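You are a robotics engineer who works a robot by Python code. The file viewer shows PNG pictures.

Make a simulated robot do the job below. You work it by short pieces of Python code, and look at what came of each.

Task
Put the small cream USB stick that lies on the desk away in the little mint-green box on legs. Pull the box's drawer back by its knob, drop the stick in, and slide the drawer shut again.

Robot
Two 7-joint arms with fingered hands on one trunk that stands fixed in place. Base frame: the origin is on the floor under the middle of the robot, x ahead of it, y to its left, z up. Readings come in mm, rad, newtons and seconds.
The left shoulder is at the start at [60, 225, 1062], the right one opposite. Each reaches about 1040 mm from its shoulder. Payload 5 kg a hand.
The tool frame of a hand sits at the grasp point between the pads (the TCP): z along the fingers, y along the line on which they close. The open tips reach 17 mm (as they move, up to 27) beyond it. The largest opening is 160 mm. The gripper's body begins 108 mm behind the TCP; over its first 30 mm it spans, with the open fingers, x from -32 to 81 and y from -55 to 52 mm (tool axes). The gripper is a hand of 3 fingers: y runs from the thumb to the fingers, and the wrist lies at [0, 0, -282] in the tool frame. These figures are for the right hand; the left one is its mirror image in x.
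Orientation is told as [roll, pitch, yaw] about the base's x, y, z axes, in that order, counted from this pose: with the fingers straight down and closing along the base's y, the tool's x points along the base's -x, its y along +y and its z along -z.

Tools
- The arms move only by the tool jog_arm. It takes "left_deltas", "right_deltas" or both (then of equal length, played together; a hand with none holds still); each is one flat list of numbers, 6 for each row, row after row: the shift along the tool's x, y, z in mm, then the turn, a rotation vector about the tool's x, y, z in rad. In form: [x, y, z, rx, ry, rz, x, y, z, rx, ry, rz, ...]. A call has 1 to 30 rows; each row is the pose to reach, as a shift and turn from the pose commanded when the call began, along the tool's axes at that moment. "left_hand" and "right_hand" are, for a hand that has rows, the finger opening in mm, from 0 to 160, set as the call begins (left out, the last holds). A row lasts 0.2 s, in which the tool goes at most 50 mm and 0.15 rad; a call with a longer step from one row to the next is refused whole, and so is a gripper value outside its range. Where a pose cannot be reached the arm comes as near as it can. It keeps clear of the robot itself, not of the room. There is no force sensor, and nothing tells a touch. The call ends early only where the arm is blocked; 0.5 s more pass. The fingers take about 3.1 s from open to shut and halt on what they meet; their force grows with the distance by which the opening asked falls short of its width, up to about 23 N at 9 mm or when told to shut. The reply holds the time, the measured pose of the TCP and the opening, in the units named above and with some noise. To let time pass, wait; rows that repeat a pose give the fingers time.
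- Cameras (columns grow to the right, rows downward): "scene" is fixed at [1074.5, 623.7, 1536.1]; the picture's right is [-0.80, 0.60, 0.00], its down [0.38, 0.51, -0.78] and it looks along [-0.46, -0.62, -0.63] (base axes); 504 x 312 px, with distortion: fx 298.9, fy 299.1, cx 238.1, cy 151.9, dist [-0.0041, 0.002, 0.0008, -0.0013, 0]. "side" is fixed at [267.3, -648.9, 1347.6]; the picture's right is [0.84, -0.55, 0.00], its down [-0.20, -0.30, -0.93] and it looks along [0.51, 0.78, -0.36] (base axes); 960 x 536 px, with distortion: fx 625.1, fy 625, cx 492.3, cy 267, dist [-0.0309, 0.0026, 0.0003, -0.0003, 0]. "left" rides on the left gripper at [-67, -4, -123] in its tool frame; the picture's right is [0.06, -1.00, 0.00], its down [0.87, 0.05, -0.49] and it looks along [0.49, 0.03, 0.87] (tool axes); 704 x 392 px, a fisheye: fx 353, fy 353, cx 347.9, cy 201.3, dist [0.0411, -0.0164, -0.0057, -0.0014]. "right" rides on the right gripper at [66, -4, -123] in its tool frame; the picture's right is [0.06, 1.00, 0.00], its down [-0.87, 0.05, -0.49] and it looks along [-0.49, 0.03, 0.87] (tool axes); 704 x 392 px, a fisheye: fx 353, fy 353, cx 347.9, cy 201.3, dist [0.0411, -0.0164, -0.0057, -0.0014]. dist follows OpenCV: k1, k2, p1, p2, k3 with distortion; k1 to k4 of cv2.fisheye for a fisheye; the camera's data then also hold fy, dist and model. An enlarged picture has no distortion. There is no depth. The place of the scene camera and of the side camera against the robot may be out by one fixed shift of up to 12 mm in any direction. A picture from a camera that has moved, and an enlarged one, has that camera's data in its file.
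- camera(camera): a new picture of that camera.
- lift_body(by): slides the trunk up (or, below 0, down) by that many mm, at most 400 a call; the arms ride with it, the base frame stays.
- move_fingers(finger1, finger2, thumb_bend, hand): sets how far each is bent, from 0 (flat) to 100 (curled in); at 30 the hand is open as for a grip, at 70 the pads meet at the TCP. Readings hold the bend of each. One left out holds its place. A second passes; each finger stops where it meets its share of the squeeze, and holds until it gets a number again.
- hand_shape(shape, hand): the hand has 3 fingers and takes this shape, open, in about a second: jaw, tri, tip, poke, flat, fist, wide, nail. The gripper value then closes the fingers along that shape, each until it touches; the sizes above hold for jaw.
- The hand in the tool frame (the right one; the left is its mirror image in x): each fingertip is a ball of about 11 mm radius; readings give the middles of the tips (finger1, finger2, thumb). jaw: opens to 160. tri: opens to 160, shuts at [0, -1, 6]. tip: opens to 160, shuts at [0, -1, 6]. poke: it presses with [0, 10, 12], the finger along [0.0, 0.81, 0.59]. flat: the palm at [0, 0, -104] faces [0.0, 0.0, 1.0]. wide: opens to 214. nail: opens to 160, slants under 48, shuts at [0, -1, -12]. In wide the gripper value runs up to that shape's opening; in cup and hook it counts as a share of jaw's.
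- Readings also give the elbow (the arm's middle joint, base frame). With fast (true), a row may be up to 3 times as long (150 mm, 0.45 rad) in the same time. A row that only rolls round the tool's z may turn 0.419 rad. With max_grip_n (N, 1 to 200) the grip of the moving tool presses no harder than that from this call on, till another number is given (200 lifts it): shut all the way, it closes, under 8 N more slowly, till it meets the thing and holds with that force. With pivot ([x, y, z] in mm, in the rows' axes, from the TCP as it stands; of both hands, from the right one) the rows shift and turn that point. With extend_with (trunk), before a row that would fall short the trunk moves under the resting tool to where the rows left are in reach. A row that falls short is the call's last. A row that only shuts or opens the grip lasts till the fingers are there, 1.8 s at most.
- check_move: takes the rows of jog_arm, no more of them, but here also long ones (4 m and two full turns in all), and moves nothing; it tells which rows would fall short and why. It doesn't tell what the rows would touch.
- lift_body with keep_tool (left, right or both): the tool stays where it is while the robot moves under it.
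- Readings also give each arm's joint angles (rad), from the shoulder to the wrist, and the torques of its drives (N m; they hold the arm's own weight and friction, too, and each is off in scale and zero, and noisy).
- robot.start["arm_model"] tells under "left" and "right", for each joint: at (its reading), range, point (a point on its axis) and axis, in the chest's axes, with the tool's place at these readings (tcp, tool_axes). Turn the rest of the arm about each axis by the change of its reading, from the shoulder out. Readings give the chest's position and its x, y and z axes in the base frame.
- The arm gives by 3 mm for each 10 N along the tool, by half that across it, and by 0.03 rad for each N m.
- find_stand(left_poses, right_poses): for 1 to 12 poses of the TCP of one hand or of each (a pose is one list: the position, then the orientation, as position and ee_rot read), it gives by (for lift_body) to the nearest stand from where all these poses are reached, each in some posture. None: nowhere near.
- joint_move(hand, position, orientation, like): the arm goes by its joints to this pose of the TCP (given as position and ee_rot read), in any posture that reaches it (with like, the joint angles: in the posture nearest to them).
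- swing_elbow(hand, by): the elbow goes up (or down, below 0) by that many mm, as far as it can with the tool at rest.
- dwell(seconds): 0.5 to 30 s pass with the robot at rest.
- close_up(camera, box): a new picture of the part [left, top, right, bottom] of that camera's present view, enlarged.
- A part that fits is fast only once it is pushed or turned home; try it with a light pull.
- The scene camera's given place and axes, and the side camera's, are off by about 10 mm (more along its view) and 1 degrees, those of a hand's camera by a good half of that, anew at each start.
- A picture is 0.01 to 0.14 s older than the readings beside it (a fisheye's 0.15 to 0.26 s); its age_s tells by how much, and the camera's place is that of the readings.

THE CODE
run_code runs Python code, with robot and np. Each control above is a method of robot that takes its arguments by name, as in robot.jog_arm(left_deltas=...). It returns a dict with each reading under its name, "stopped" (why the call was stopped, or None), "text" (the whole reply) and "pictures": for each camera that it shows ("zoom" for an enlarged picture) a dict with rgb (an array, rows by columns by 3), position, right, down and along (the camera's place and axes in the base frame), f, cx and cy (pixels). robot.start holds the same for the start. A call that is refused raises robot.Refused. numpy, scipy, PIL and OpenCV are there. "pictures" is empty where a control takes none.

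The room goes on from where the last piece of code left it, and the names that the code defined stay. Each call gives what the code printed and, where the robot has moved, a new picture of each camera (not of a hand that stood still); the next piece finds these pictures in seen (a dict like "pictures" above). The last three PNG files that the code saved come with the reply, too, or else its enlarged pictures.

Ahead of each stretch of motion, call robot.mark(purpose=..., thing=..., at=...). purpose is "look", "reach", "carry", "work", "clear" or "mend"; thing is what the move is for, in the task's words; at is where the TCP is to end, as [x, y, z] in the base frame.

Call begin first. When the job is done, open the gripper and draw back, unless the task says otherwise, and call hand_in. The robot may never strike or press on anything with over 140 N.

Request:
begin()

```text
The code runs in /workdir/runs/start0.
time: 0.0
left_position: [523.0, 301.7, 1209.0]
left_ee_rot: [0.0, 0.001, -0.001]
left_finger_gap: 159.9
left_shape: jaw
left_bend: [30.0, 30.0, 30.0]
left_fingertips: [[-14.7, 90.6, 6.7], [14.7, 91.6, 6.2], [0.3, -92.3, 5.4]]
left_joint angles: [-0.183, 0.19, -0.037, 1.4, -0.977, 1.958, 1.075]
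left_joint torques: [-4.75, -13.24, 4.41, -10.58, 0.1, -0.22, -0.1]
left_elbow: [173.7, 340.0, 1429.2]
right_position: [513.5, -136.2, 1237.4]
right_ee_rot: [0.003, -0.001, -0.001]
right_finger_gap: 159.9
right_shape: jaw
right_bend: [30.0, 30.0, 30.0]
right_fingertips: [[15.2, 89.8, 7.2], [-14.2, 90.5, 6.2], [0.3, -91.8, 5.1]]
right_joint angles: [-0.393, 0.304, 0.117, 1.328, -1.04, 2.072, -1.772]
right_joint torques: [-4.36, -13.25, 4.5, -6.51, 0.24, -0.04, 0.16]
right_elbow: [204.2, -292.8, 1435.7]
trunk travel left (down, up): [-450.0, 140.0]
chest position: [-0.4, 0.9, 1072.9]
chest axes: [[1.0, -0.0004, -0.0001], [0.0004, 1.0, -0.0002], [0.0001, 0.0002, 1.0]]
at 0 s; pictures: scene, right, left, side
```

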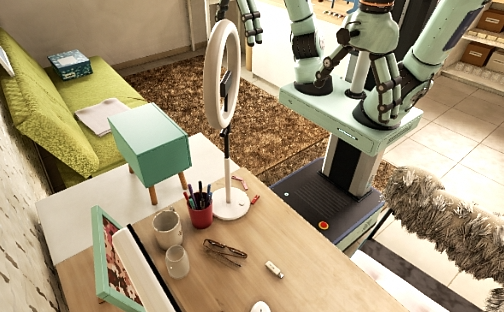

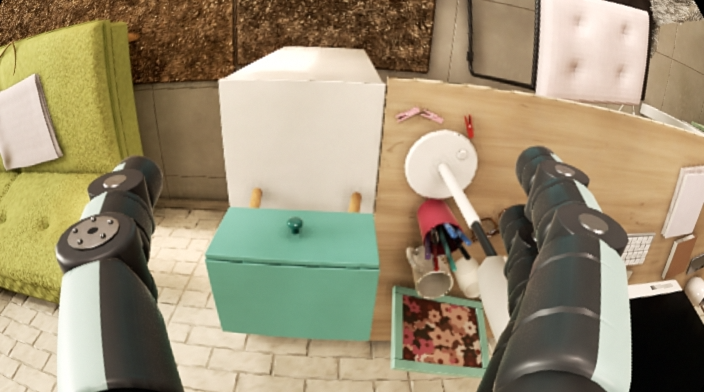

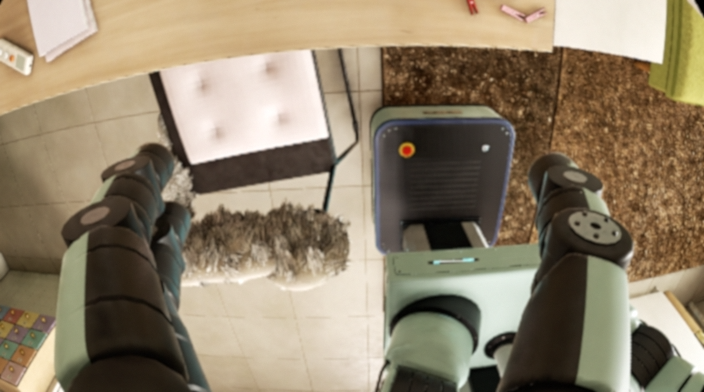

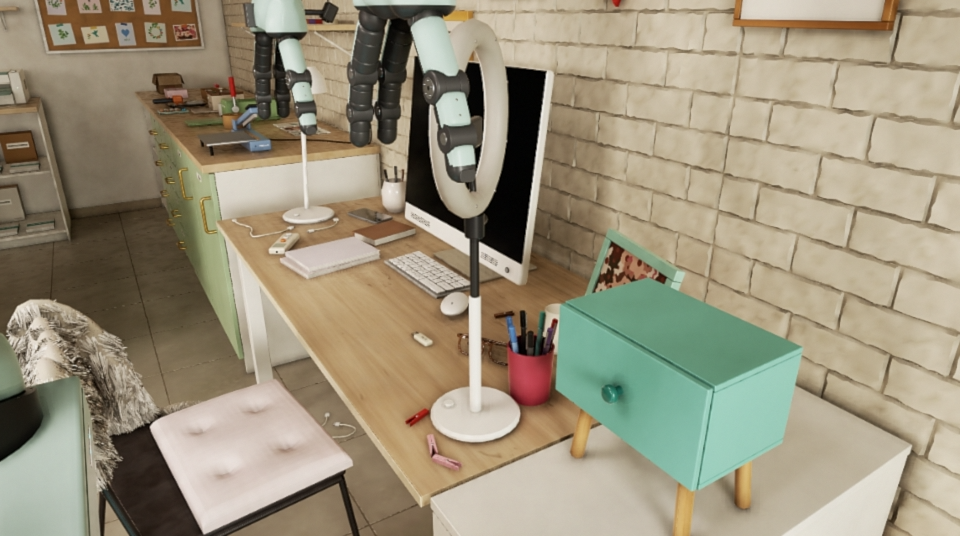

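```python
import numpy as np, cv2, json
from PIL import Image
for k,v in robot.start.items():
    if k not in('pictures','text'): print(k, v)
for k,p in robot.start['pictures'].items():
    print(k,{a:b for a,b in p.items() if a!='rgb'})
z1=robot.close_up(camera='side',box=[540,260,840,536])
z2=robot.close_up(camera='side',box=[370,280,530,480])
z3=robot.close_up(camera='scene',box=[190,220,330,312])
```

```text
stopped None
time 0.0
left_position [523.0, 301.7, 1209.0]
left_ee_rot [0.0, 0.001, -0.001]
left_finger_gap 159.9
left_shape jaw
left_bend [30.0, 30.0, 30.0]
left_fingertips [[-14.7, 90.6, 6.7], [14.7, 91.6, 6.2], [0.3, -92.3, 5.4]]
left_joint angles [-0.183, 0.19, -0.037, 1.4, -0.977, 1.958, 1.075]
left_joint torques [-4.75, -13.24, 4.41, -10.58, 0.1, -0.22, -0.1]
left_elbow [173.7, 340.0, 1429.2]
right_position [513.5, -136.2, 1237.4]
right_ee_rot [0.003, -0.001, -0.001]
right_finger_gap 159.9
right_shape jaw
right_bend [30.0, 30.0, 30.0]
right_fingertips [[15.2, 89.8, 7.2], [-14.2, 90.5, 6.2], [0.3, -91.8, 5.1]]
right_joint angles [-0.393, 0.304, 0.117, 1.328, -1.04, 2.072, -1.772]
right_joint torques [-4.36, -13.25, 4.5, -6.51, 0.24, -0.04, 0.16]
right_elbow [204.2, -292.8, 1435.7]
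trunk travel left (down, up) [-450.0, 140.0]
chest position [-0.4, 0.9, 1072.9]
chest axes [[1.0, -0.0004, -0.0001], [0.0004, 1.0, -0.0002], [0.0001, 0.0002, 1.0]]
arm_model {'left': {'at': [-0.18291, 0.18937, -0.03752, 1.3994, -0.97773, 1.95774, 1.07477], 'range': [[-2.25147, 2.25147], [-1.46608, 2.05949], [-2.56563, 2.56563], [0.03491, 2.56563], [-2.86234, 2.86234], [-2.86234, 2.86234], [-3.00197, 3.00197]], 'point': [[59.9, 166.1, -171.3], [59.9, 224.7, -10.9], [82.2, 261.3, 101.7], [172.1, 339.3, 359.4], [284.6, 336.1, 399.9], [522.3, 301.8, 407.8], [522.3, 301.7, 337.8]], 'axis': [[-0.0001, 0.3428, 0.9394], [0.182, 0.9237, -0.337], [-0.1851, -0.3044, -0.9344], [0.1457, 0.9318, -0.3325], [-0.9892, 0.1429, -0.0331], [-0.4123, 0.762, 0.4993], [-0.0001, 0.001, 1.0]], 'slides': [False, False, False, False, False, False, False], 'tcp': [522.3, 301.5, 126.1], 'tool_axes': [[-1.0, -0.0002, -0.0001], [-0.0002, 1.0, -0.001], [0.0001, -0.001, -1.0]]}, 'right': {'at': [-0.39305, 0.30369, 0.11781, 1.32785, -1.04091, 2.07258, -1.77099], 'range': [[-2.25147, 2.25147], [-1.46608, 2.05949], [-2.56563, 2.56563], [0.03491, 2.56563], [-2.86234, 2.86234], [-2.86234, 2.86234], [-3.00197, 3.00197]], 'point': [[59.9, -166.4, -171.4], [59.9, -225.0, -10.9], [93.2, -251.5, 101.8], [203.2, -292.1, 360.3], [304.5, -251.6, 409.3], [514.1, -137.3, 436.1], [514.1, -137.1, 366.1]], 'axis': [[0.0001, 0.343, -0.9393], [-0.383, 0.8677, 0.3169], [0.2762, -0.2198, 0.9357], [-0.484, 0.8093, 0.3329], [0.8724, 0.4759, 0.1114], [0.1736, 0.8495, -0.4983], [-0.0002, 0.0023, -1.0]], 'slides': [False, False, False, False, False, False, False], 'tcp': [514.0, -136.7, 154.4], 'tool_axes': [[-1.0, 0.0018, 0.0002], [0.0018, 1.0, 0.0023], [-0.0002, 0.0023, -1.0]]}}
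scene {'position': array([1074.5,  623.7, 1536.1]), 'right': array([-0.8025,  0.5967,  0.    ]), 'down': array([ 0.3756,  0.5052, -0.777 ]), 'along': array([-0.4636, -0.6236, -0.6295]), 'f': 298.9, 'cx': 238.1, 'cy': 151.9, 'fy': 299.1, 'dist': array([-0.0041,  0.002 ,  0.0008, -0.0013,  0.    ]), 'model': 'radial', 'age_s': 0.062}
right {'position': array([ 447.4, -140.3, 1360.3]), 'right': array([-0.0607,  0.9982,  0.0026]), 'down': array([0.8697, 0.0517, 0.4908]), 'along': array([ 0.4898,  0.0321, -0.8712]), 'f': 353.0, 'cx': 347.9, 'cy': 201.3, 'fy': 353.0, 'dist': array([ 0.0411, -0.0164, -0.0057, -0.0014]), 'model': 'fisheye', 'age_s': 0.182}
left {'position': array([ 589.1,  296.9, 1333.6]), 'right': array([-6.390e-02, -9.979e-01,  9.000e-04]), 'down': array([-0.8688,  0.0561,  0.492 ]), 'along': array([-0.491 ,  0.0306, -0.8706]), 'f': 353.0, 'cx': 347.9, 'cy': 201.3, 'fy': 353.0, 'dist': array([ 0.0411, -0.0164, -0.0057, -0.0014]), 'model': 'fisheye', 'age_s': 0.204}
side {'position': array([ 267.3, -648.9, 1347.6]), 'right': array([ 0.8358, -0.549 ,  0.    ]), 'down': array([-0.2001, -0.3047, -0.9312]), 'along': array([ 0.5112,  0.7783, -0.3645]), 'f': 625.1, 'cx': 492.3, 'cy': 267.0, 'fy': 625.0, 'dist': array([-0.0309,  0.0026,  0.0003, -0.0003,  0.    ]), 'model': 'radial', 'age_s': 0.1}
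at 0 s; pictures: 002_zoom.png, 003_zoom.png, 004_zoom.png
```

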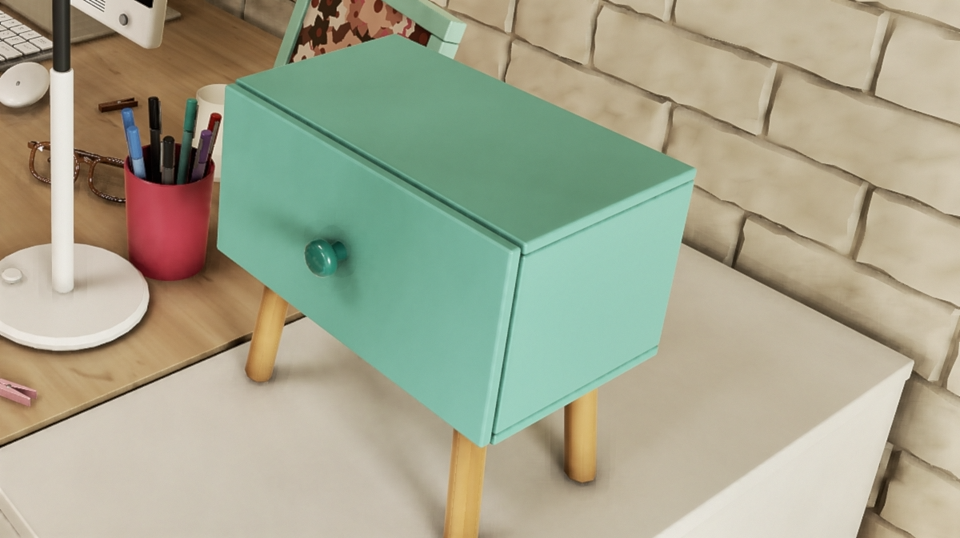

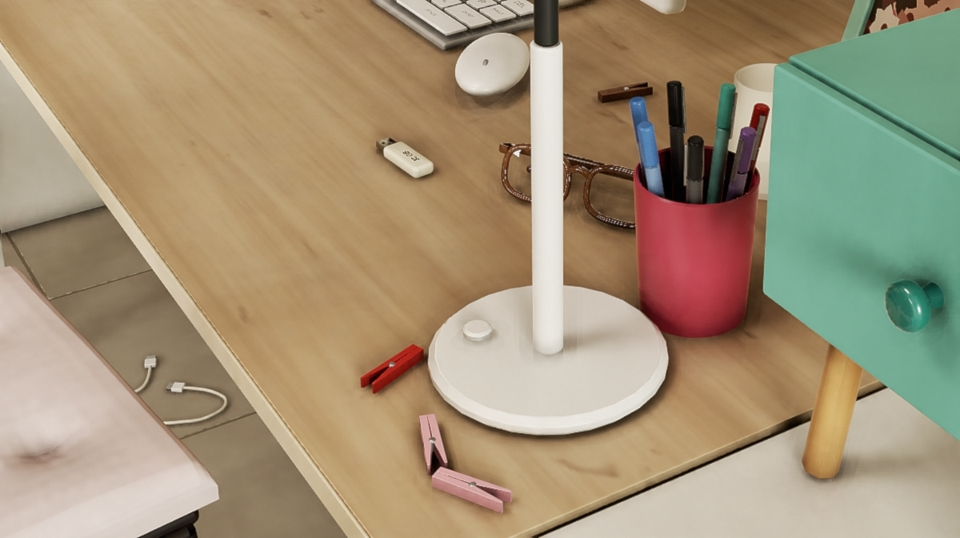

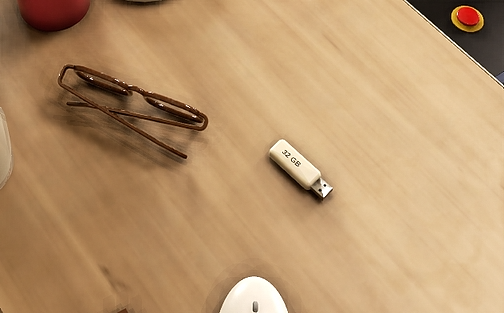

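```python
def ray(p,u,v):
    x=(u-p['cx'])/p['f']; y=(v-p['cy'])/p.get('fy',p['f'])
    m=p.get('model')
    if m=='fisheye' and 'dist' in p:
        K=np.eye(3); q=cv2.fisheye.undistortPoints(np.array([[[x,y]]],float),K,np.array(p['dist'],float)); x,y=q[0,0]
    elif m=='radial' and 'dist' in p:
        q=cv2.undistortPoints(np.array([[[x,y]]],float),np.eye(3),np.array(p['dist'],float)); x,y=q[0,0]
    d=np.array(p['along'])+x*np.array(p['right'])+y*np.array(p['down'])
    return np.array(p['position'],float),d/np.linalg.norm(d)
def proj(p,P):
    d=np.array(P,float)-p['position']; c=np.array([d@p['right'],d@p['down'],d@p['along']])
    K=np.array([[p['f'],0,p['cx']],[0,p.get('fy',p['f']),p['cy']],[0,0,1.]])
    m=p.get('model')
    if m=='fisheye' and 'dist' in p:
        return cv2.fisheye.projectPoints(c.reshape(1,1,3),np.zeros(3),np.zeros(3),K,np.array(p['dist'],float))[0][0,0]
    D=np.array(p['dist'],float) if (m=='radial' and 'dist' in p) else np.zeros(5)
    return cv2.projectPoints(c.reshape(1,1,3),np.zeros(3),np.zeros(3),K,D)[0][0,0]
def tri(*rs):
    A=np.zeros((3,3));b=np.zeros(3)
    for o,d in rs:
        M=np.eye(3)-np.outer(d,d);A+=M;b+=M@o
    P=np.linalg.solve(A,b)
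    return P.round(1),[round(float(np.linalg.norm(np.cross(P-o,d))),1) for o,d in rs]
def onz(r,z):
    o,d=r; return (o+d*(z-o[2])/d[2]).round(1)
Z1,Z2,Z3=[z['pictures']['zoom'] for z in (z1,z2,z3)]
for z in (Z1,Z2,Z3): print({a:b for a,b in z.items() if a!='rgb'}, z['rgb'].shape)
S=robot.start['pictures']
Z4=robot.close_up(camera='right',box=[190,160,400,350])['pictures']['zoom']
Z5=robot.close_up(camera='scene',box=[90,90,270,230])['pictures']['zoom']
Z6=robot.close_up(camera='right',box=[370,80,560,330])['pictures']['zoom']
```

```text
{'position': array([ 267.3, -648.9, 1347.6]), 'right': array([ 0.8358, -0.549 ,  0.    ]), 'down': array([-0.2001, -0.3047, -0.9312]), 'along': array([ 0.5112,  0.7783, -0.3645]), 'f': 1199.1, 'cx': 95.3, 'cy': 13.7, 'age_s': 0.1} (538, 960, 3)
{'position': array([ 267.3, -648.9, 1347.6]), 'right': array([ 0.8358, -0.549 ,  0.    ]), 'down': array([-0.2001, -0.3047, -0.9312]), 'along': array([ 0.5112,  0.7783, -0.3645]), 'f': 1671.8, 'cx': 593.4, 'cy': -34.8, 'age_s': 0.1} (538, 960, 3)
{'position': array([1074.5,  623.7, 1536.1]), 'right': array([-0.8025,  0.5967,  0.    ]), 'down': array([ 0.3756,  0.5052, -0.777 ]), 'along': array([-0.4636, -0.6236, -0.6295]), 'f': 1014.8, 'cx': 177.0, 'cy': -231.0, 'age_s': 0.062} (313, 504, 3)
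at 0 s; pictures: 005_zoom.png, 006_zoom.png, 007_zoom.png
```

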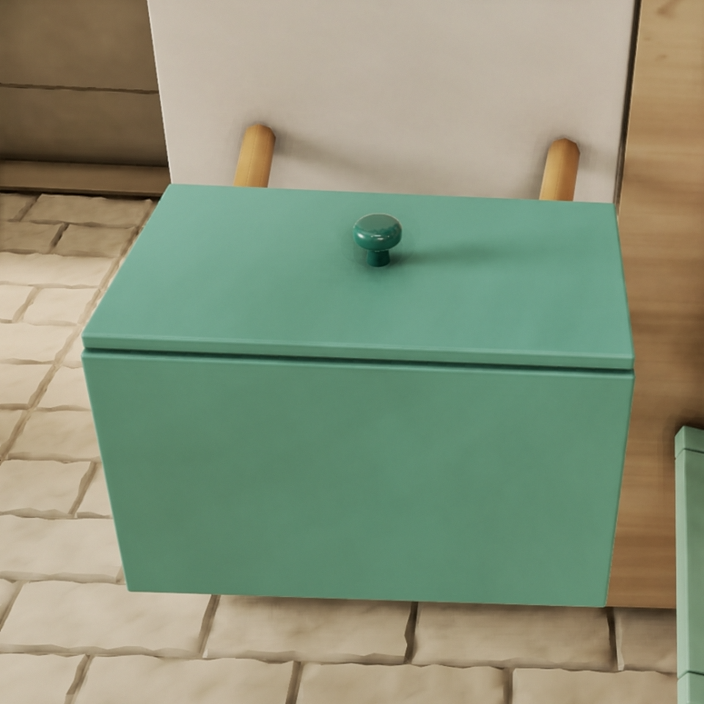

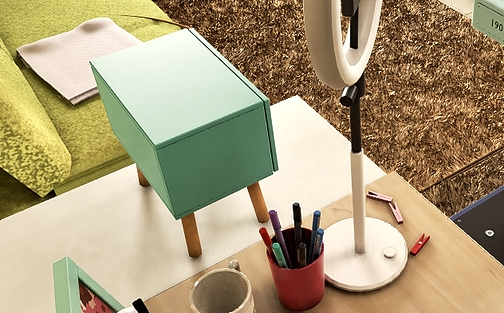

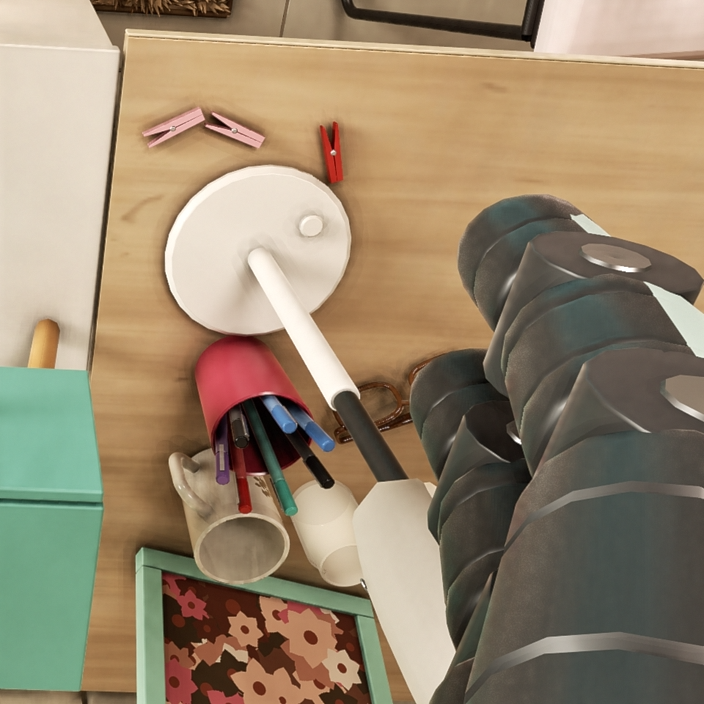

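```python
pts={
'panel top +y':[(Z1,227,85),(Z4,632,358),(Z5,269,100)],
'panel top -y':[(Z1,518,250),(Z4,84,340),(Z5,192,28)],
'panel bot +y':[(Z1,218,248),(Z4,616,204),(Z5,278,170)],
'panel bot -y':[(Z1,484,447),(Z4,170,184)],
'back top +y':[(Z1,395,35),(Z4,607,606),(Z5,156,146)],
'back top -y':[(Z1,696,170),(Z4,128,591),(Z5,90,62)],
'knob':[(Z1,318,258),(Z4,377,226)],
'leg +y':[(Z1,258,376),(Z4,565,150),(Z5,263,218)],
'lamp foot':[(Z2,548,348),(Z6,258,257),(Z5,360,250)],
'lamp button':[(Z2,477,327),(Z6,311,225),(Z5,390,252)],
'lamp joint':[(Z2,546,44),(Z6,345,398),(Z5,356,151)],
'red peg':[(Z2,392,364),(Z6,333,153),(Z5,420,243)],
'stick plug':[(Z2,383,143),(Z3,327,191)],
'stick back':[(Z2,425,167),(Z3,277,146)],
'stick text':[(Z2,410,156),(Z3,291,157)],
}
for k,v in pts.items():
    rs=[ray(*a) for a in v]
    print(k,tri(*rs), [tri(rs[i],rs[j]) for i in range(len(rs)) for j in range(i)] if len(rs)>2 else '')
Z7=robot.close_up(camera='side',box=[390,320,460,360])['pictures']['zoom']
Z8=robot.close_up(camera='scene',box=[250,250,300,290])['pictures']['zoom']
Z9=robot.close_up(camera='side',box=[570,365,660,420])['pictures']['zoom']
```

```text
panel top +y (array([750.3, -75.7, 997.3]), [6.3, 5.2, 3.6]) [(array([ 742.6,  -81.9, 1006. ]), [3.6, 3.6]), (array([755. , -68.5, 999.6]), [2.0, 2.0]), (array([749.2, -78.3, 991.6]), [0.9, 0.9])]
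panel top -y (array([ 752.9, -316.9,  997.9]), [2.3, 3.2, 1.9]) [(array([ 750. , -316.8,  999.9]), [2.2, 2.2]), (array([ 755.3, -315.1,  999. ]), [0.3, 0.3]), (array([ 752.9, -319.3,  995.1]), [1.7, 1.7])]
panel bot +y (array([750.3, -74.2, 867.7]), [5.3, 5.2, 2.8]) [(array([742.9, -79.9, 877.8]), [2.9, 2.9]), (array([754. , -69. , 869.7]), [1.0, 1.0]), (array([749.4, -77. , 861.5]), [0.2, 0.2])]
panel bot -y (array([ 746.1, -317. ,  872.8]), [1.5, 1.5]) 
back top +y (array([915. , -72.7, 996.5]), [5.9, 4.6, 2.6]) [(array([ 908.1,  -76.9, 1002.2]), [4.4, 4.4]), (array([918. , -68.4, 999.2]), [2.9, 2.9]), (array([914.2, -74.5, 991.9]), [0.1, 0.1])]
back top -y (array([ 916.5, -317.8,  996. ]), [3.2, 3.6, 2.1]) [(array([ 910. , -318.2,  999.9]), [2.0, 2.0]), (array([ 919. , -314.7,  997.3]), [0.0, 0.0]), (array([ 917.5, -321.4,  992.5]), [0.9, 0.9])]
knob (array([ 723.2, -198.6,  940.6]), [2.6, 2.6]) 
leg +y (array([776. , -97.6, 760.2]), [4.1, 4.5, 2.3]) [(array([ 769.1, -102.2,  770.2]), [2.0, 2.0]), (array([778.7, -93.9, 761.7]), [0.4, 0.4]), (array([ 775.5, -100.6,  754.3]), [0.1, 0.1])]
lamp foot (array([698.3,  58.7, 774.9]), [7.1, 7.6, 4.6]) [(array([688.8,  44.6, 793.8]), [2.6, 2.6]), (array([702.1,  65.5, 778. ]), [2.0, 2.0]), (array([696.1,  55.9, 765.8]), [2.4, 2.4])]
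lamp button (array([668.5,  91.9, 780.8]), [8.1, 8.6, 5.6]) [(array([658.9,  74.2, 802.4]), [2.8, 2.8]), (array([672.7,  99.7, 784.4]), [2.8, 2.8]), (array([665.3,  89.2, 770.7]), [3.3, 3.3])]
lamp joint (array([698.7,  58.5, 969.6]), [7.6, 6.6, 3.9]) [(array([688.7,  45. , 983.3]), [3.9, 3.9]), (array([704.1,  66.7, 973.2]), [1.7, 1.7]), (array([696.4,  56.3, 962.8]), [1.1, 1.1])]
red peg (array([616. ,  98.7, 771.6]), [7.4, 8.4, 5.5]) [(array([608.5,  81.3, 792.8]), [1.9, 1.9]), (array([619.8, 106.2, 774.8]), [2.3, 2.3]), (array([612.7,  96.2, 761.9]), [3.5, 3.5])]
stick plug (array([738.9, 361.7, 775.3]), [5.0, 5.0]) 
stick back (array([745.9, 309.3, 776.6]), [5.3, 5.3]) 
stick text (array([743.3, 324.9, 779.2]), [4.2, 4.2])
at 0 s; pictures: 008_zoom.png, 009_zoom.png, 010_zoom.png
```

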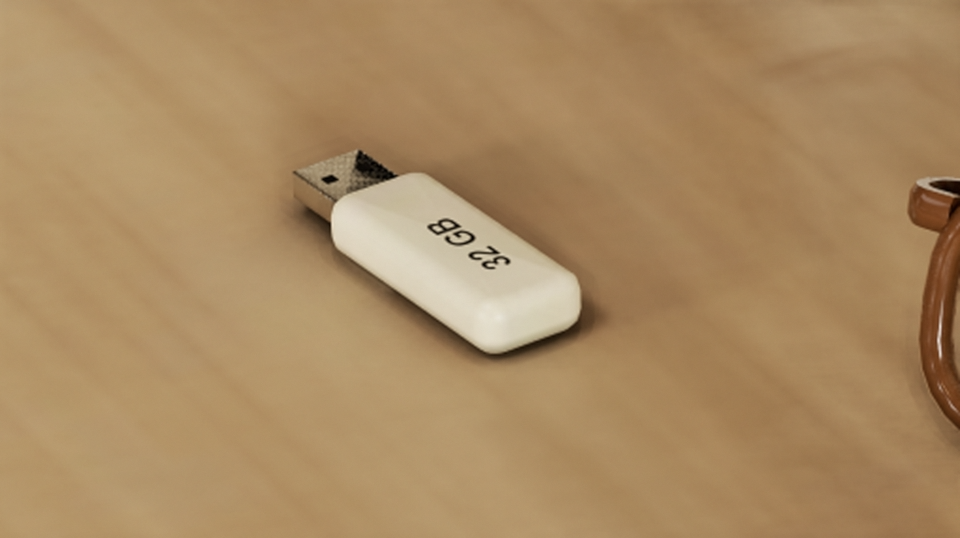

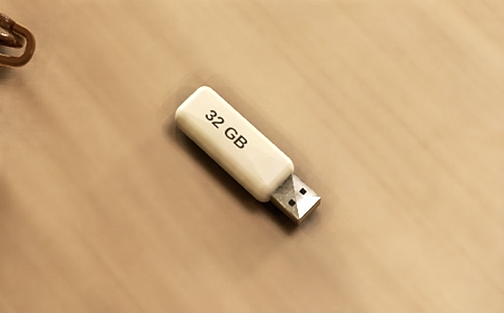

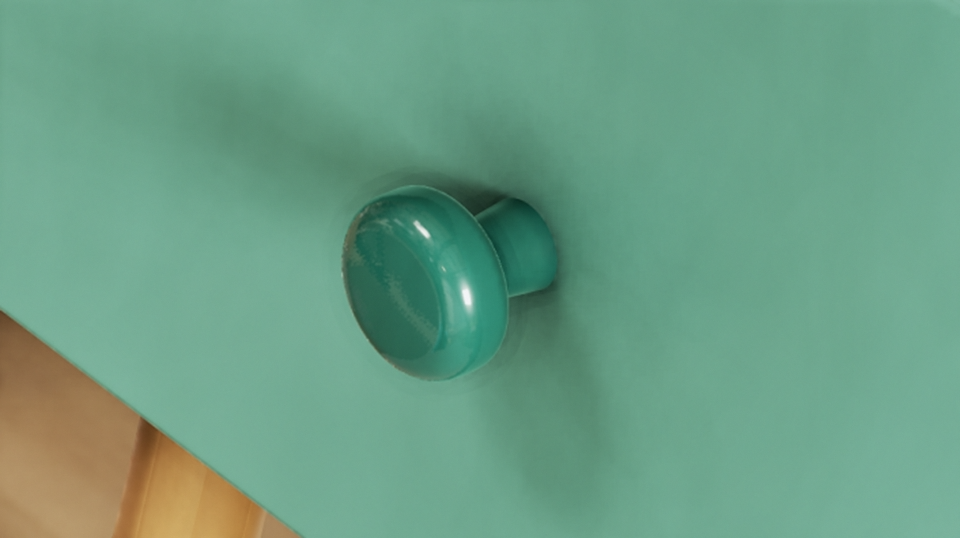

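```python
from scipy.spatial.transform import Rotation as Rot
R0=np.diag([-1.,1,-1])
def Rm(e): return Rot.from_euler('xyz',e).as_matrix()@R0
def eul(R): return Rot.from_matrix(R@R0.T).as_euler('xyz')
def tips(st,h):
    R=Rm(st[h+'_ee_rot']); return np.array(st[h+'_position'])+np.array(st[h+'_fingertips'])@R.T
def draw(p,Ps,name,r=11):
    im=p['rgb'].copy()
    for P in Ps:
        u,v=proj(p,P); d=(np.array(P)-p['position'])@p['along']
        if d>0: cv2.circle(im,(int(round(u)),int(round(v))),max(2,int(r*p['f']/d)),(255,0,0),1); 
        print(name,np.round(P,1),round(u,1),round(v,1))
    Image.fromarray(im).save(name)
st=robot.start
T=np.vstack([tips(st,'right'),tips(st,'left')])
A1=robot.close_up(camera='side',box=[230,60,510,215])['pictures']['zoom']
A2=robot.close_up(camera='scene',box=[200,0,430,140])['pictures']['zoom']
draw(A1,T,'a1.png'); draw(A2,T,'a2.png')
A3=robot.close_up(camera='scene',box=[180,0,300,150])['pictures']['zoom']
draw(A3,T,'a3.png')
```

```text
a1.png [ 498.4  -46.4 1230.5] 435.0 304.8
a1.png [ 527.8  -45.7 1231.5] 525.7 291.2
a1.png [ 513.1 -228.  1232. ] 789.5 412.8
a1.png [ 537.8  392.3 1202.3] 166.3 211.4
a1.png [ 508.4  393.3 1202.8] 101.5 215.0
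a1.png [ 522.6  209.4 1203.6] 255.6 266.5
a2.png [ 498.4  -46.4 1230.5] 129.4 99.8
a2.png [ 527.8  -45.7 1231.5] 112.7 103.8
a2.png [ 513.1 -228.  1232. ] 44.7 67.1
a2.png [ 537.8  392.3 1202.3] 399.1 271.7
a2.png [ 508.4  393.3 1202.8] 418.2 261.5
a2.png [ 522.6  209.4 1203.6] 259.3 193.1
a3.png [ 498.4  -46.4 1230.5] 291.9 91.7
a3.png [ 527.8  -45.7 1231.5] 275.9 95.4
a3.png [ 513.1 -228.  1232. ] 211.1 60.5
a3.png [ 537.8  392.3 1202.3] 548.9 255.5
a3.png [ 508.4  393.3 1202.8] 567.2 245.7
a3.png [ 522.6  209.4 1203.6] 415.6 180.5
at 0 s; pictures: a1.png, a2.png, a3.png
```

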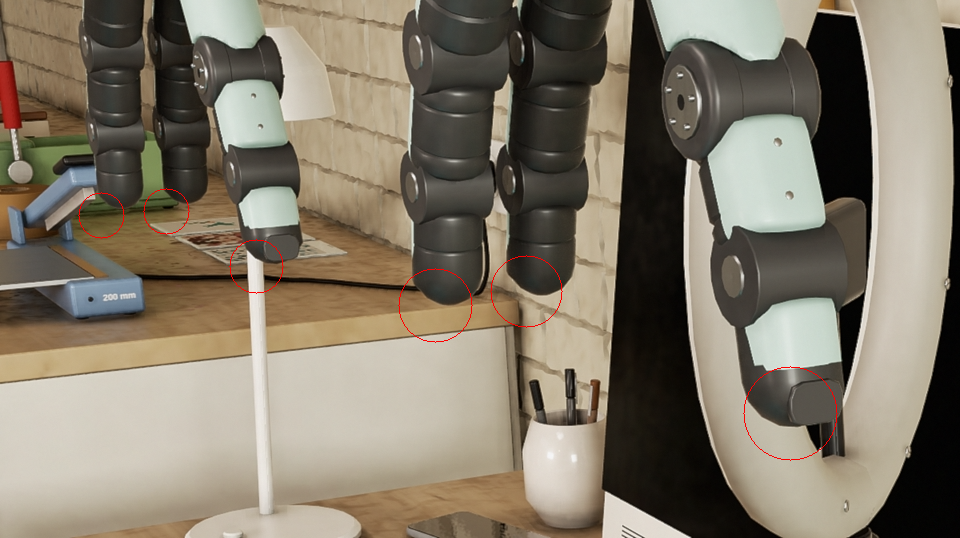

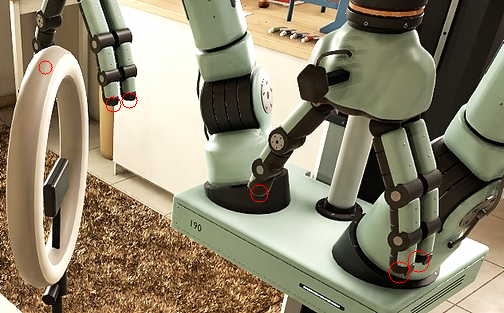

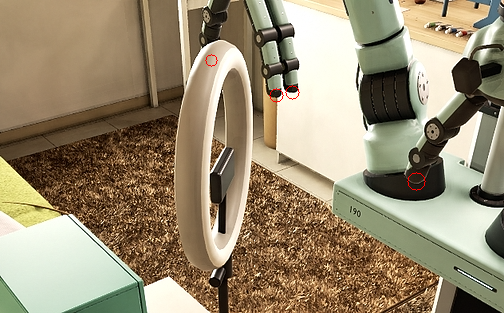

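```python
B1=robot.close_up(camera='left',box=[430,0,590,90])['pictures']['zoom']
B2=robot.close_up(camera='left',box=[0,0,160,100])['pictures']['zoom']
B3=robot.close_up(camera='side',box=[230,190,450,310])['pictures']['zoom']
```

```text
at 0 s; pictures: 014_zoom.png, 015_zoom.png, 016_zoom.png
```

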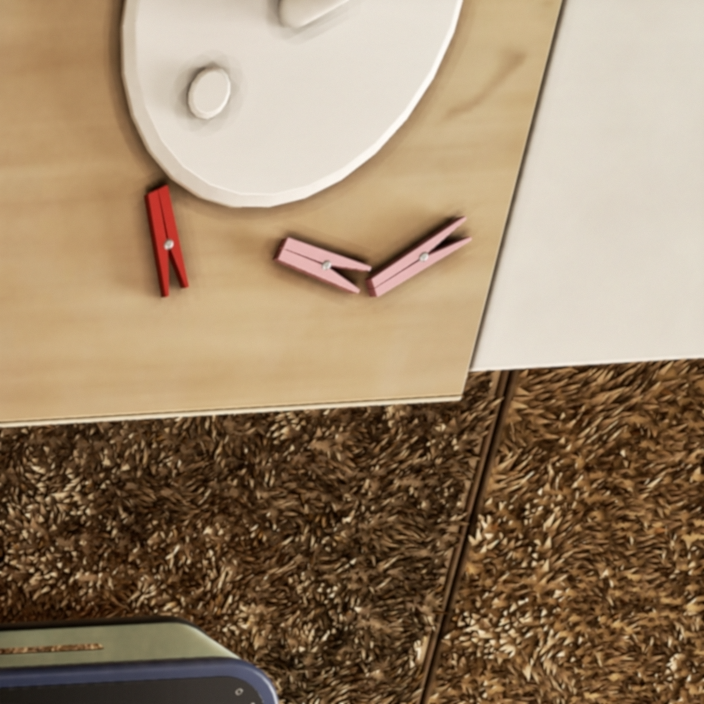

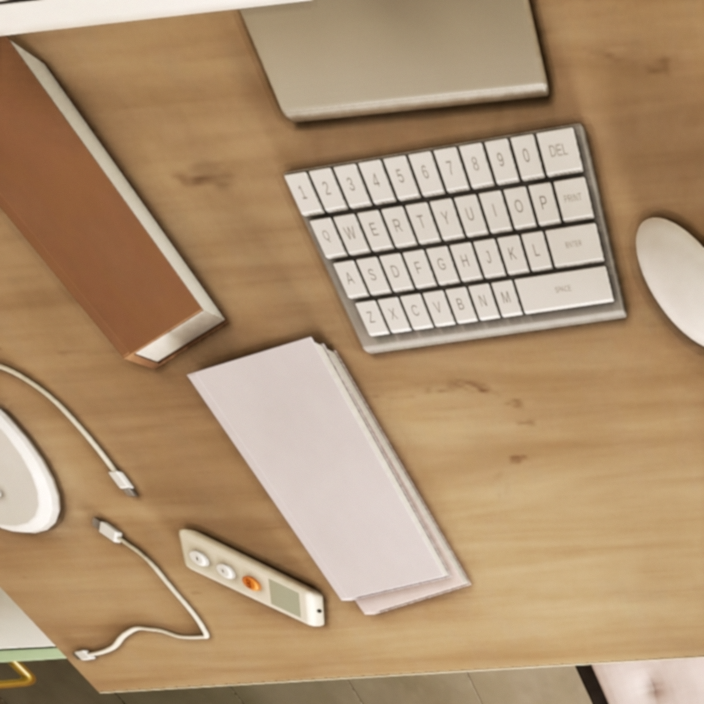

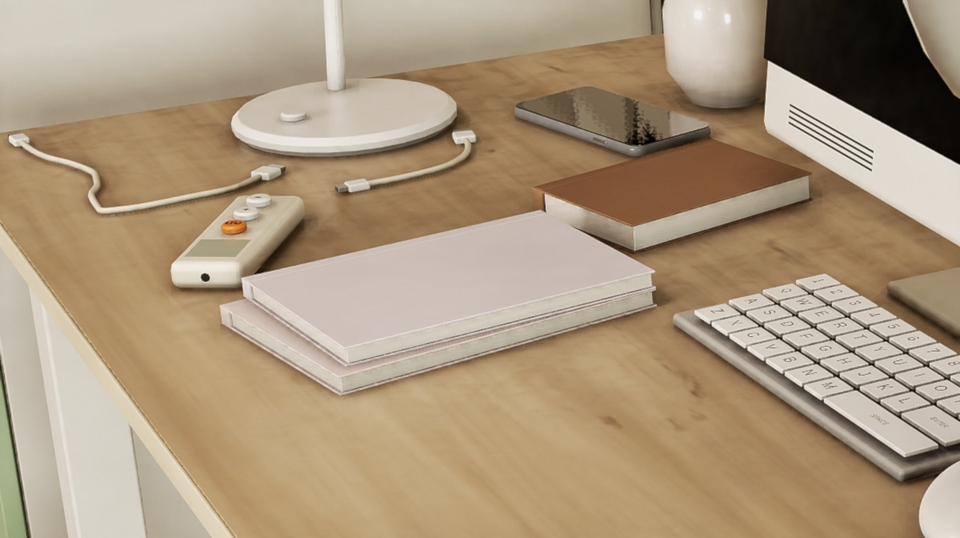

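```python
C1=robot.close_up(camera='right',box=[60,120,640,280])['pictures']['zoom']
draw(C1,tips(st,'right'),'c1.png')
C2=robot.close_up(camera='left',box=[60,120,640,280])['pictures']['zoom']
draw(C2,tips(st,'left'),'c2.png')
C3=robot.close_up(camera='side',box=[380,0,580,260])['pictures']['zoom']
Image.fromarray(C3['rgb']).save('c3.png')
```

```text
c1.png [ 498.4  -46.4 1230.5] 558.6 319.7
c1.png [ 527.8  -45.7 1231.5] 537.8 378.3
c1.png [ 513.1 -228.  1232. ] 133.5 329.5
c2.png [ 537.8  392.3 1202.3] 135.1 319.7
c2.png [ 508.4  393.3 1202.8] 155.9 377.1
c2.png [ 522.6  209.4 1203.6] 558.2 328.1
at 0 s; pictures: c1.png, c2.png, c3.png
```

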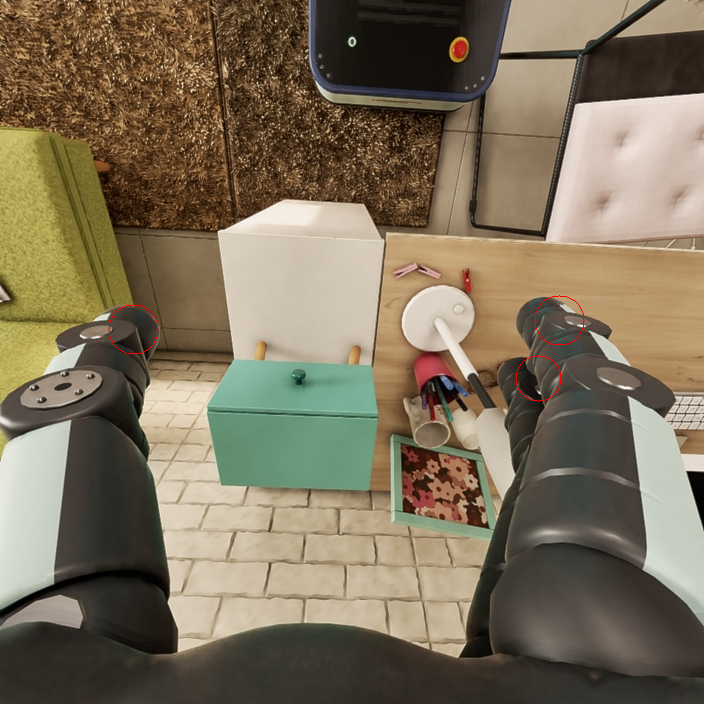

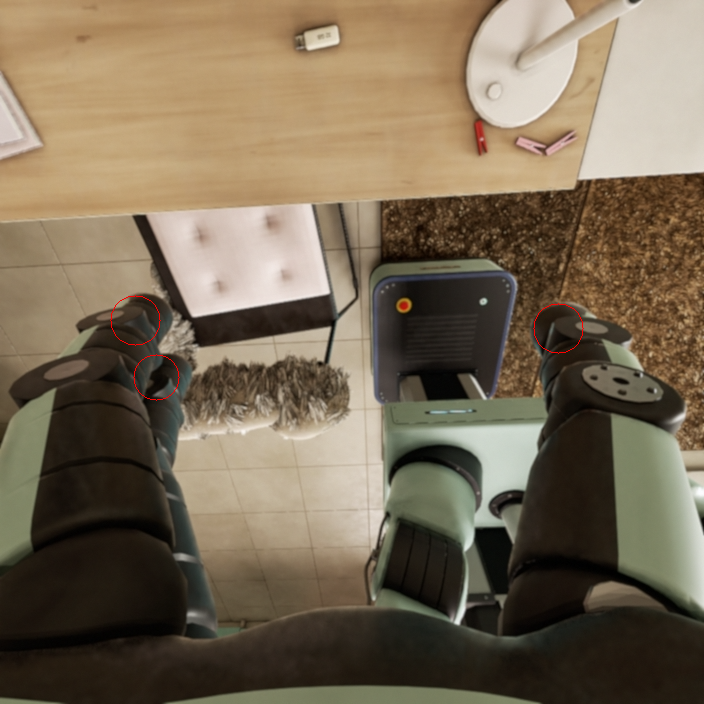

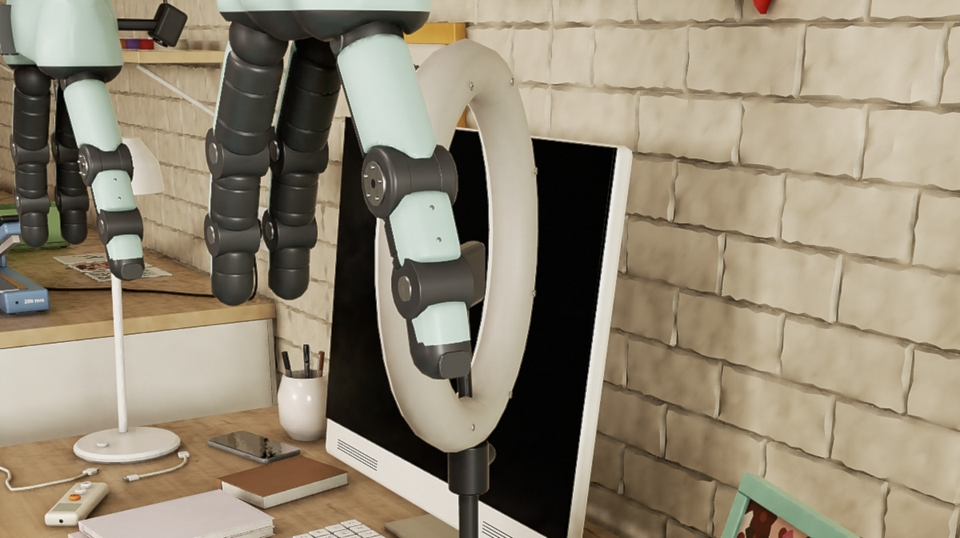

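```python
from scipy.optimize import least_squares
cam_of={id(Z1):'side',id(Z2):'side',id(Z3):'scene',id(Z4):'right',id(Z5):'scene',id(Z6):'right',id(Z7):'side',id(Z8):'scene',id(Z9):'side',
 id(A1):'side',id(A2):'scene',id(A3):'scene',id(B1):'left',id(B2):'left',id(B3):'side',id(C1):'right',id(C2):'left',id(C3):'side'}
obs=dict(pts)
obs['lamp button']=pts['lamp button']+[(B1,210,91)]
obs['red peg']=[(Z2,392,364),(Z6,333,153),(Z5,420,243),(B1,169,244)]
obs['pink1']=[(Z2,433,440),(Z6,233,130),(B1,327,265)]
obs['pink2']=[(Z2,471,485),(Z6,173,128),(B1,424,257)]
obs['desk corner']=[(Z6,126,31),(B1,462,399),(Z5,394,171)]
obs['stick plug']=[(Z7,327,160),(Z8,309,208),(C2,295,43)]
obs['stick text']=[(Z7,468,245),(Z8,226,130),(C2,323,37)]
del obs['stick back']
obs['remote orange']=[(B2,252,582),(B3,234,225)]
obs['book c1']=[(B2,188,375),(B3,541,211)]
obs['book c2']=[(B2,311,338),(B3,654,270)]
obs['book c3']=[(B2,446,576),(B3,347,349)]
obs['estop']=[(Z3,467,16),(C1,460,48),(C2,404,305)]
obs['knob']=[(Z9,390,285),(Z4,377,221)]
known=[(A1,447,270,T[0]),(A1,540,260,T[1]),(A1,790,381,T[2]),(A1,184,179,T[3]),(A1,119,184,T[4]),(A1,268,236,T[5]),
 (A2,129,94,T[0]),(A2,112,98,T[1]),(A2,401,267,T[3]),(A2,421,257,T[4]),(A2,257,185,T[5]),
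 (C1,541,320,T[0]),(C1,133,330,T[2]),(C2,149,318,T[3]),(C2,558,328,T[5])]
cams=['scene','side','left','right']
def corr(p,c,x):
    i=cams.index(c); q=dict(p); Rr=Rot.from_rotvec(x[6*i:6*i+3]).as_matrix()
    for k in('right','down','along'): q[k]=Rr@np.array(p[k])
    q['position']=np.array(p['position'])+x[6*i+3:6*i+6]
    return q
def pproj(p,P):
    d=P-p['position']; z=d@p['along']; return np.array([p['cx']+p['f']*(d@p['right'])/z,p['cy']+p['f']*(d@p['down'])/z])
names=list(obs)
P0=np.array([tri(*[ray(*a) for a in obs[n]])[0] for n in names])
def res(x):
    r=[]
    Ps=x[24:].reshape(-1,3)
    for n,P in zip(names,Ps):
        for p,u,v in obs[n]:
            s=max(1.5,p['f']*0.0012)
            r+=list((pproj(corr(p,cam_of[id(p)],x),P)-[u,v])/s)
    for p,u,v,P in known:
        c=cam_of[id(p)]
        s=p['f']*(1.5 if c in('scene','side') else 4)/np.linalg.norm(P-p['position'])
        r+=list((pproj(corr(p,c,x),P)-[u,v])/s)
    for i,c in enumerate(cams):
        r+=list(x[6*i:6*i+3]/(0.011 if i<2 else 0.007)); r+=list(x[6*i+3:6*i+6]/(9 if i<2 else 3.5))
    return np.array(r)
sol=least_squares(res,np.r_[np.zeros(24),P0.ravel()],loss='soft_l1',x_scale='jac')
X=sol.x
for i,c in enumerate(cams): print(c,X[6*i:6*i+3].round(4),X[6*i+3:6*i+6].round(1))
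for n,P in zip(names,X[24:].reshape(-1,3)):
    print(n,P.round(1),[ (pproj(corr(p,cam_of[id(p)],X),P)-[u,v]).round(1).tolist() for p,u,v in obs[n]])
for p,u,v,P in known: print(cam_of[id(p)],(pproj(corr(p,cam_of[id(p)],X),P)-[u,v]).round(1))
def cr(p,u,v): return ray(corr(p,cam_of[id(p)],X),u,v)
print('ring top',tri(cr(C3,465,42),cr(A3,222,41)),'bot',tri(cr(C3,465,450),cr(A3,215,268)))
```

```text
scene [ 0.0063 -0.0091 -0.0067] [ 0.5 -5.2  1.6]
side [-0.0109  0.0016  0.0109] [ 0.5 -6.2 -1.3]
left [0.0031 0.001  0.0086] [1.2 2.1 2.6]
right [ 0.0059  0.0015 -0.0011] [-0.6  2.7  2.6]
panel top +y [751.5 -73.4 990.8] [[0.6, 0.3], [0.6, -0.2], [-0.4, -1.3]]
panel top -y [ 755.2 -316.5  989.9] [[-0.8, 0.3], [-0.4, 0.4], [-0.6, 0.7]]
panel bot +y [752.  -71.2 857.9] [[0.0, -0.2], [-0.3, 0.1], [0.9, 0.6]]
panel bot -y [ 752.7 -316.7  858.1] [[-0.5, 0.4], [-0.2, 0.6]]
back top +y [916.7 -69.9 991.1] [[-0.0, -1.2], [-0.3, -0.5], [-0.3, 0.5]]
back top -y [ 917.2 -317.1  991. ] [[1.0, -0.7], [0.5, -0.7], [0.4, -0.5]]
knob [ 726.4 -194.8  926.8] [[-1.6, 1.1], [-0.1, 0.3]]
leg +y [778.6 -94.6 747.6] [[0.3, -1.0], [-0.8, -0.4], [1.1, 1.9]]
lamp foot [699.1  62.3 763.5] [[0.2, 0.2], [0.1, 0.1], [0.3, -0.2]]
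lamp button [669.7  95.7 769.4] [[0.4, 0.7], [0.5, 1.7], [-0.8, -0.2], [-0.0, 0.6]]
lamp joint [699.3  62.6 961.7] [[0.2, 0.6], [0.1, 0.3], [0.8, -0.3]]
red peg [615.5 102.2 759.9] [[-0.4, 0.3], [0.1, -0.2], [-0.3, -0.9], [-0.2, -0.3]]
stick plug [735.4 362.1 759.1] [[-7.0, -1.4], [-1.8, 0.2], [-0.4, 0.3]]
stick text [739.3 323.9 761. ] [[-8.0, 0.2], [-0.6, 0.2], [0.2, -0.4]]
pink1 [603.1  26.7 759.7] [[-0.6, 0.8], [0.8, -0.1], [0.4, -0.4]]
pink2 [603.6 -17.4 760.3] [[1.0, -0.5], [0.0, -0.7], [-0.1, 0.0]]
desk corner [541.5 -57.7 751. ] [[0.0, -0.1], [-0.0, -0.1], [-0.1, -0.2]]
remote orange [ 658.3 1007.6  774.5] [[-0.2, 0.7], [1.8, 0.3]]
book c1 [830.9 931.8 774.7] [[0.0, -0.0], [-0.0, 0.0]]
book c2 [847.1 788.8 776.3] [[0.0, -0.1], [-0.4, 0.1]]
book c3 [652.  763.2 775.9] [[0.1, -0.4], [-0.9, -0.1]]
estop [171.3 132.6 285.7] [[0.3, 0.1], [-0.2, 0.5], [0.4, 0.8]]
side [-0.3  2.3]
side [-3.  -0.6]
side [ 4.7 -1. ]
side [-0.1  1.1]
side [ 0.4 -0.8]
side [ 3.3 -1.2]
scene [-0.3 -0. ]
scene [-0.   0.1]
scene [ 0.5 -0.6]
scene [-0.5 -1.1]
scene [3.2 2.6]
right [ 5.4 -2. ]
right [-4.3 -1. ]
left [-5.4 -0.6]
left [0.6 1.4]
ring top (array([ 686.3,   49.8, 1343.2]), [4.5, 4.5]) bot (array([ 711.3,   74.4, 1078.3]), [6.3, 6.3])
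at 0 s; pictures: none, as the robot has not moved
```

```python
def cp(p): return corr(p,cam_of[id(p)],X)
def circ(c,n,r,k=60):
    n=np.array(n,float);n/=np.linalg.norm(n);a=np.cross(n,[0,0,1.]) if abs(n[2])<.9 else np.array([1.,0,0]);a/=np.linalg.norm(a);b=np.cross(n,a)
    t=np.linspace(0,2*np.pi,k);return np.array(c)+r*(np.outer(np.cos(t),a)+np.outer(np.sin(t),b))
def over(p,curves,name,raw=None):
    im=(raw if raw is not None else p['rgb']).copy()
    for C in curves:
        q=np.array([proj(p,P) for P in C]); cv2.polylines(im,[np.round(q*16).astype(np.int32)],False,(255,0,0),1,cv2.LINE_AA,4)
    Image.fromarray(im).save(name)
ky,kz=-194.6,926.5
over(cp(Z9),[circ([726.6,ky,kz],[1,0,0],8),circ([730.5,ky,kz],[1,0,0],12),circ([734,ky,kz],[1,0,0],12),circ([752,ky,kz],[1,0,0],6)],'k.png')
n=[np.cos(np.radians(131)),np.sin(np.radians(131)),0]
ring=[circ(np.array([699,62,1211])+s*np.array(n),n,135) for s in(-12,12)]
over(cp(C3),ring,'r1.png'); over(cp(A3),ring,'r2.png')
print('stick scene',[onz(cr(Z8,*q),759) for q in [(205,86),(175,112),(262,199),(294,165),(321,198),(297,219)]])
print('stick side',[onz(cr(Z7,*q),759) for q in [(420,172),(333,200),(490,318),(582,280),(293,170),(360,150)]])
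for a in [([731,-195,926],[0,-np.pi/2,0]),([620,-195,926],[0,-np.pi/2,0])]:
    print(Rm(a[1]).round(2)); print(robot.find_stand(right_poses=[list(a[0])+list(a[1])])['text'])
```

```text
stick scene [array([732.9, 305.8, 759. ]), array([748.3, 306.9, 759. ]), array([745.6, 350.1, 759. ]), array([728. , 347.6, 759. ]), array([728.9, 362.2, 759. ]), array([740.9, 362.7, 759. ])]
stick side [array([746.2, 350.7, 759. ]), array([731.4, 349.7, 759. ]), array([734.7, 305.5, 759. ]), array([751.1, 308.5, 759. ]), array([730.5, 361.3, 759. ]), array([741.7, 361.7, 759. ])]
[[-0.  0.  1.]
 [ 0.  1.  0.]
 [-1.  0. -0.]]
by: 0.0
[[-0.  0.  1.]
 [ 0.  1.  0.]
 [-1.  0. -0.]]
by: 0.0
at 0 s; pictures: scene, side, k.png, r1.png, r2.png
```

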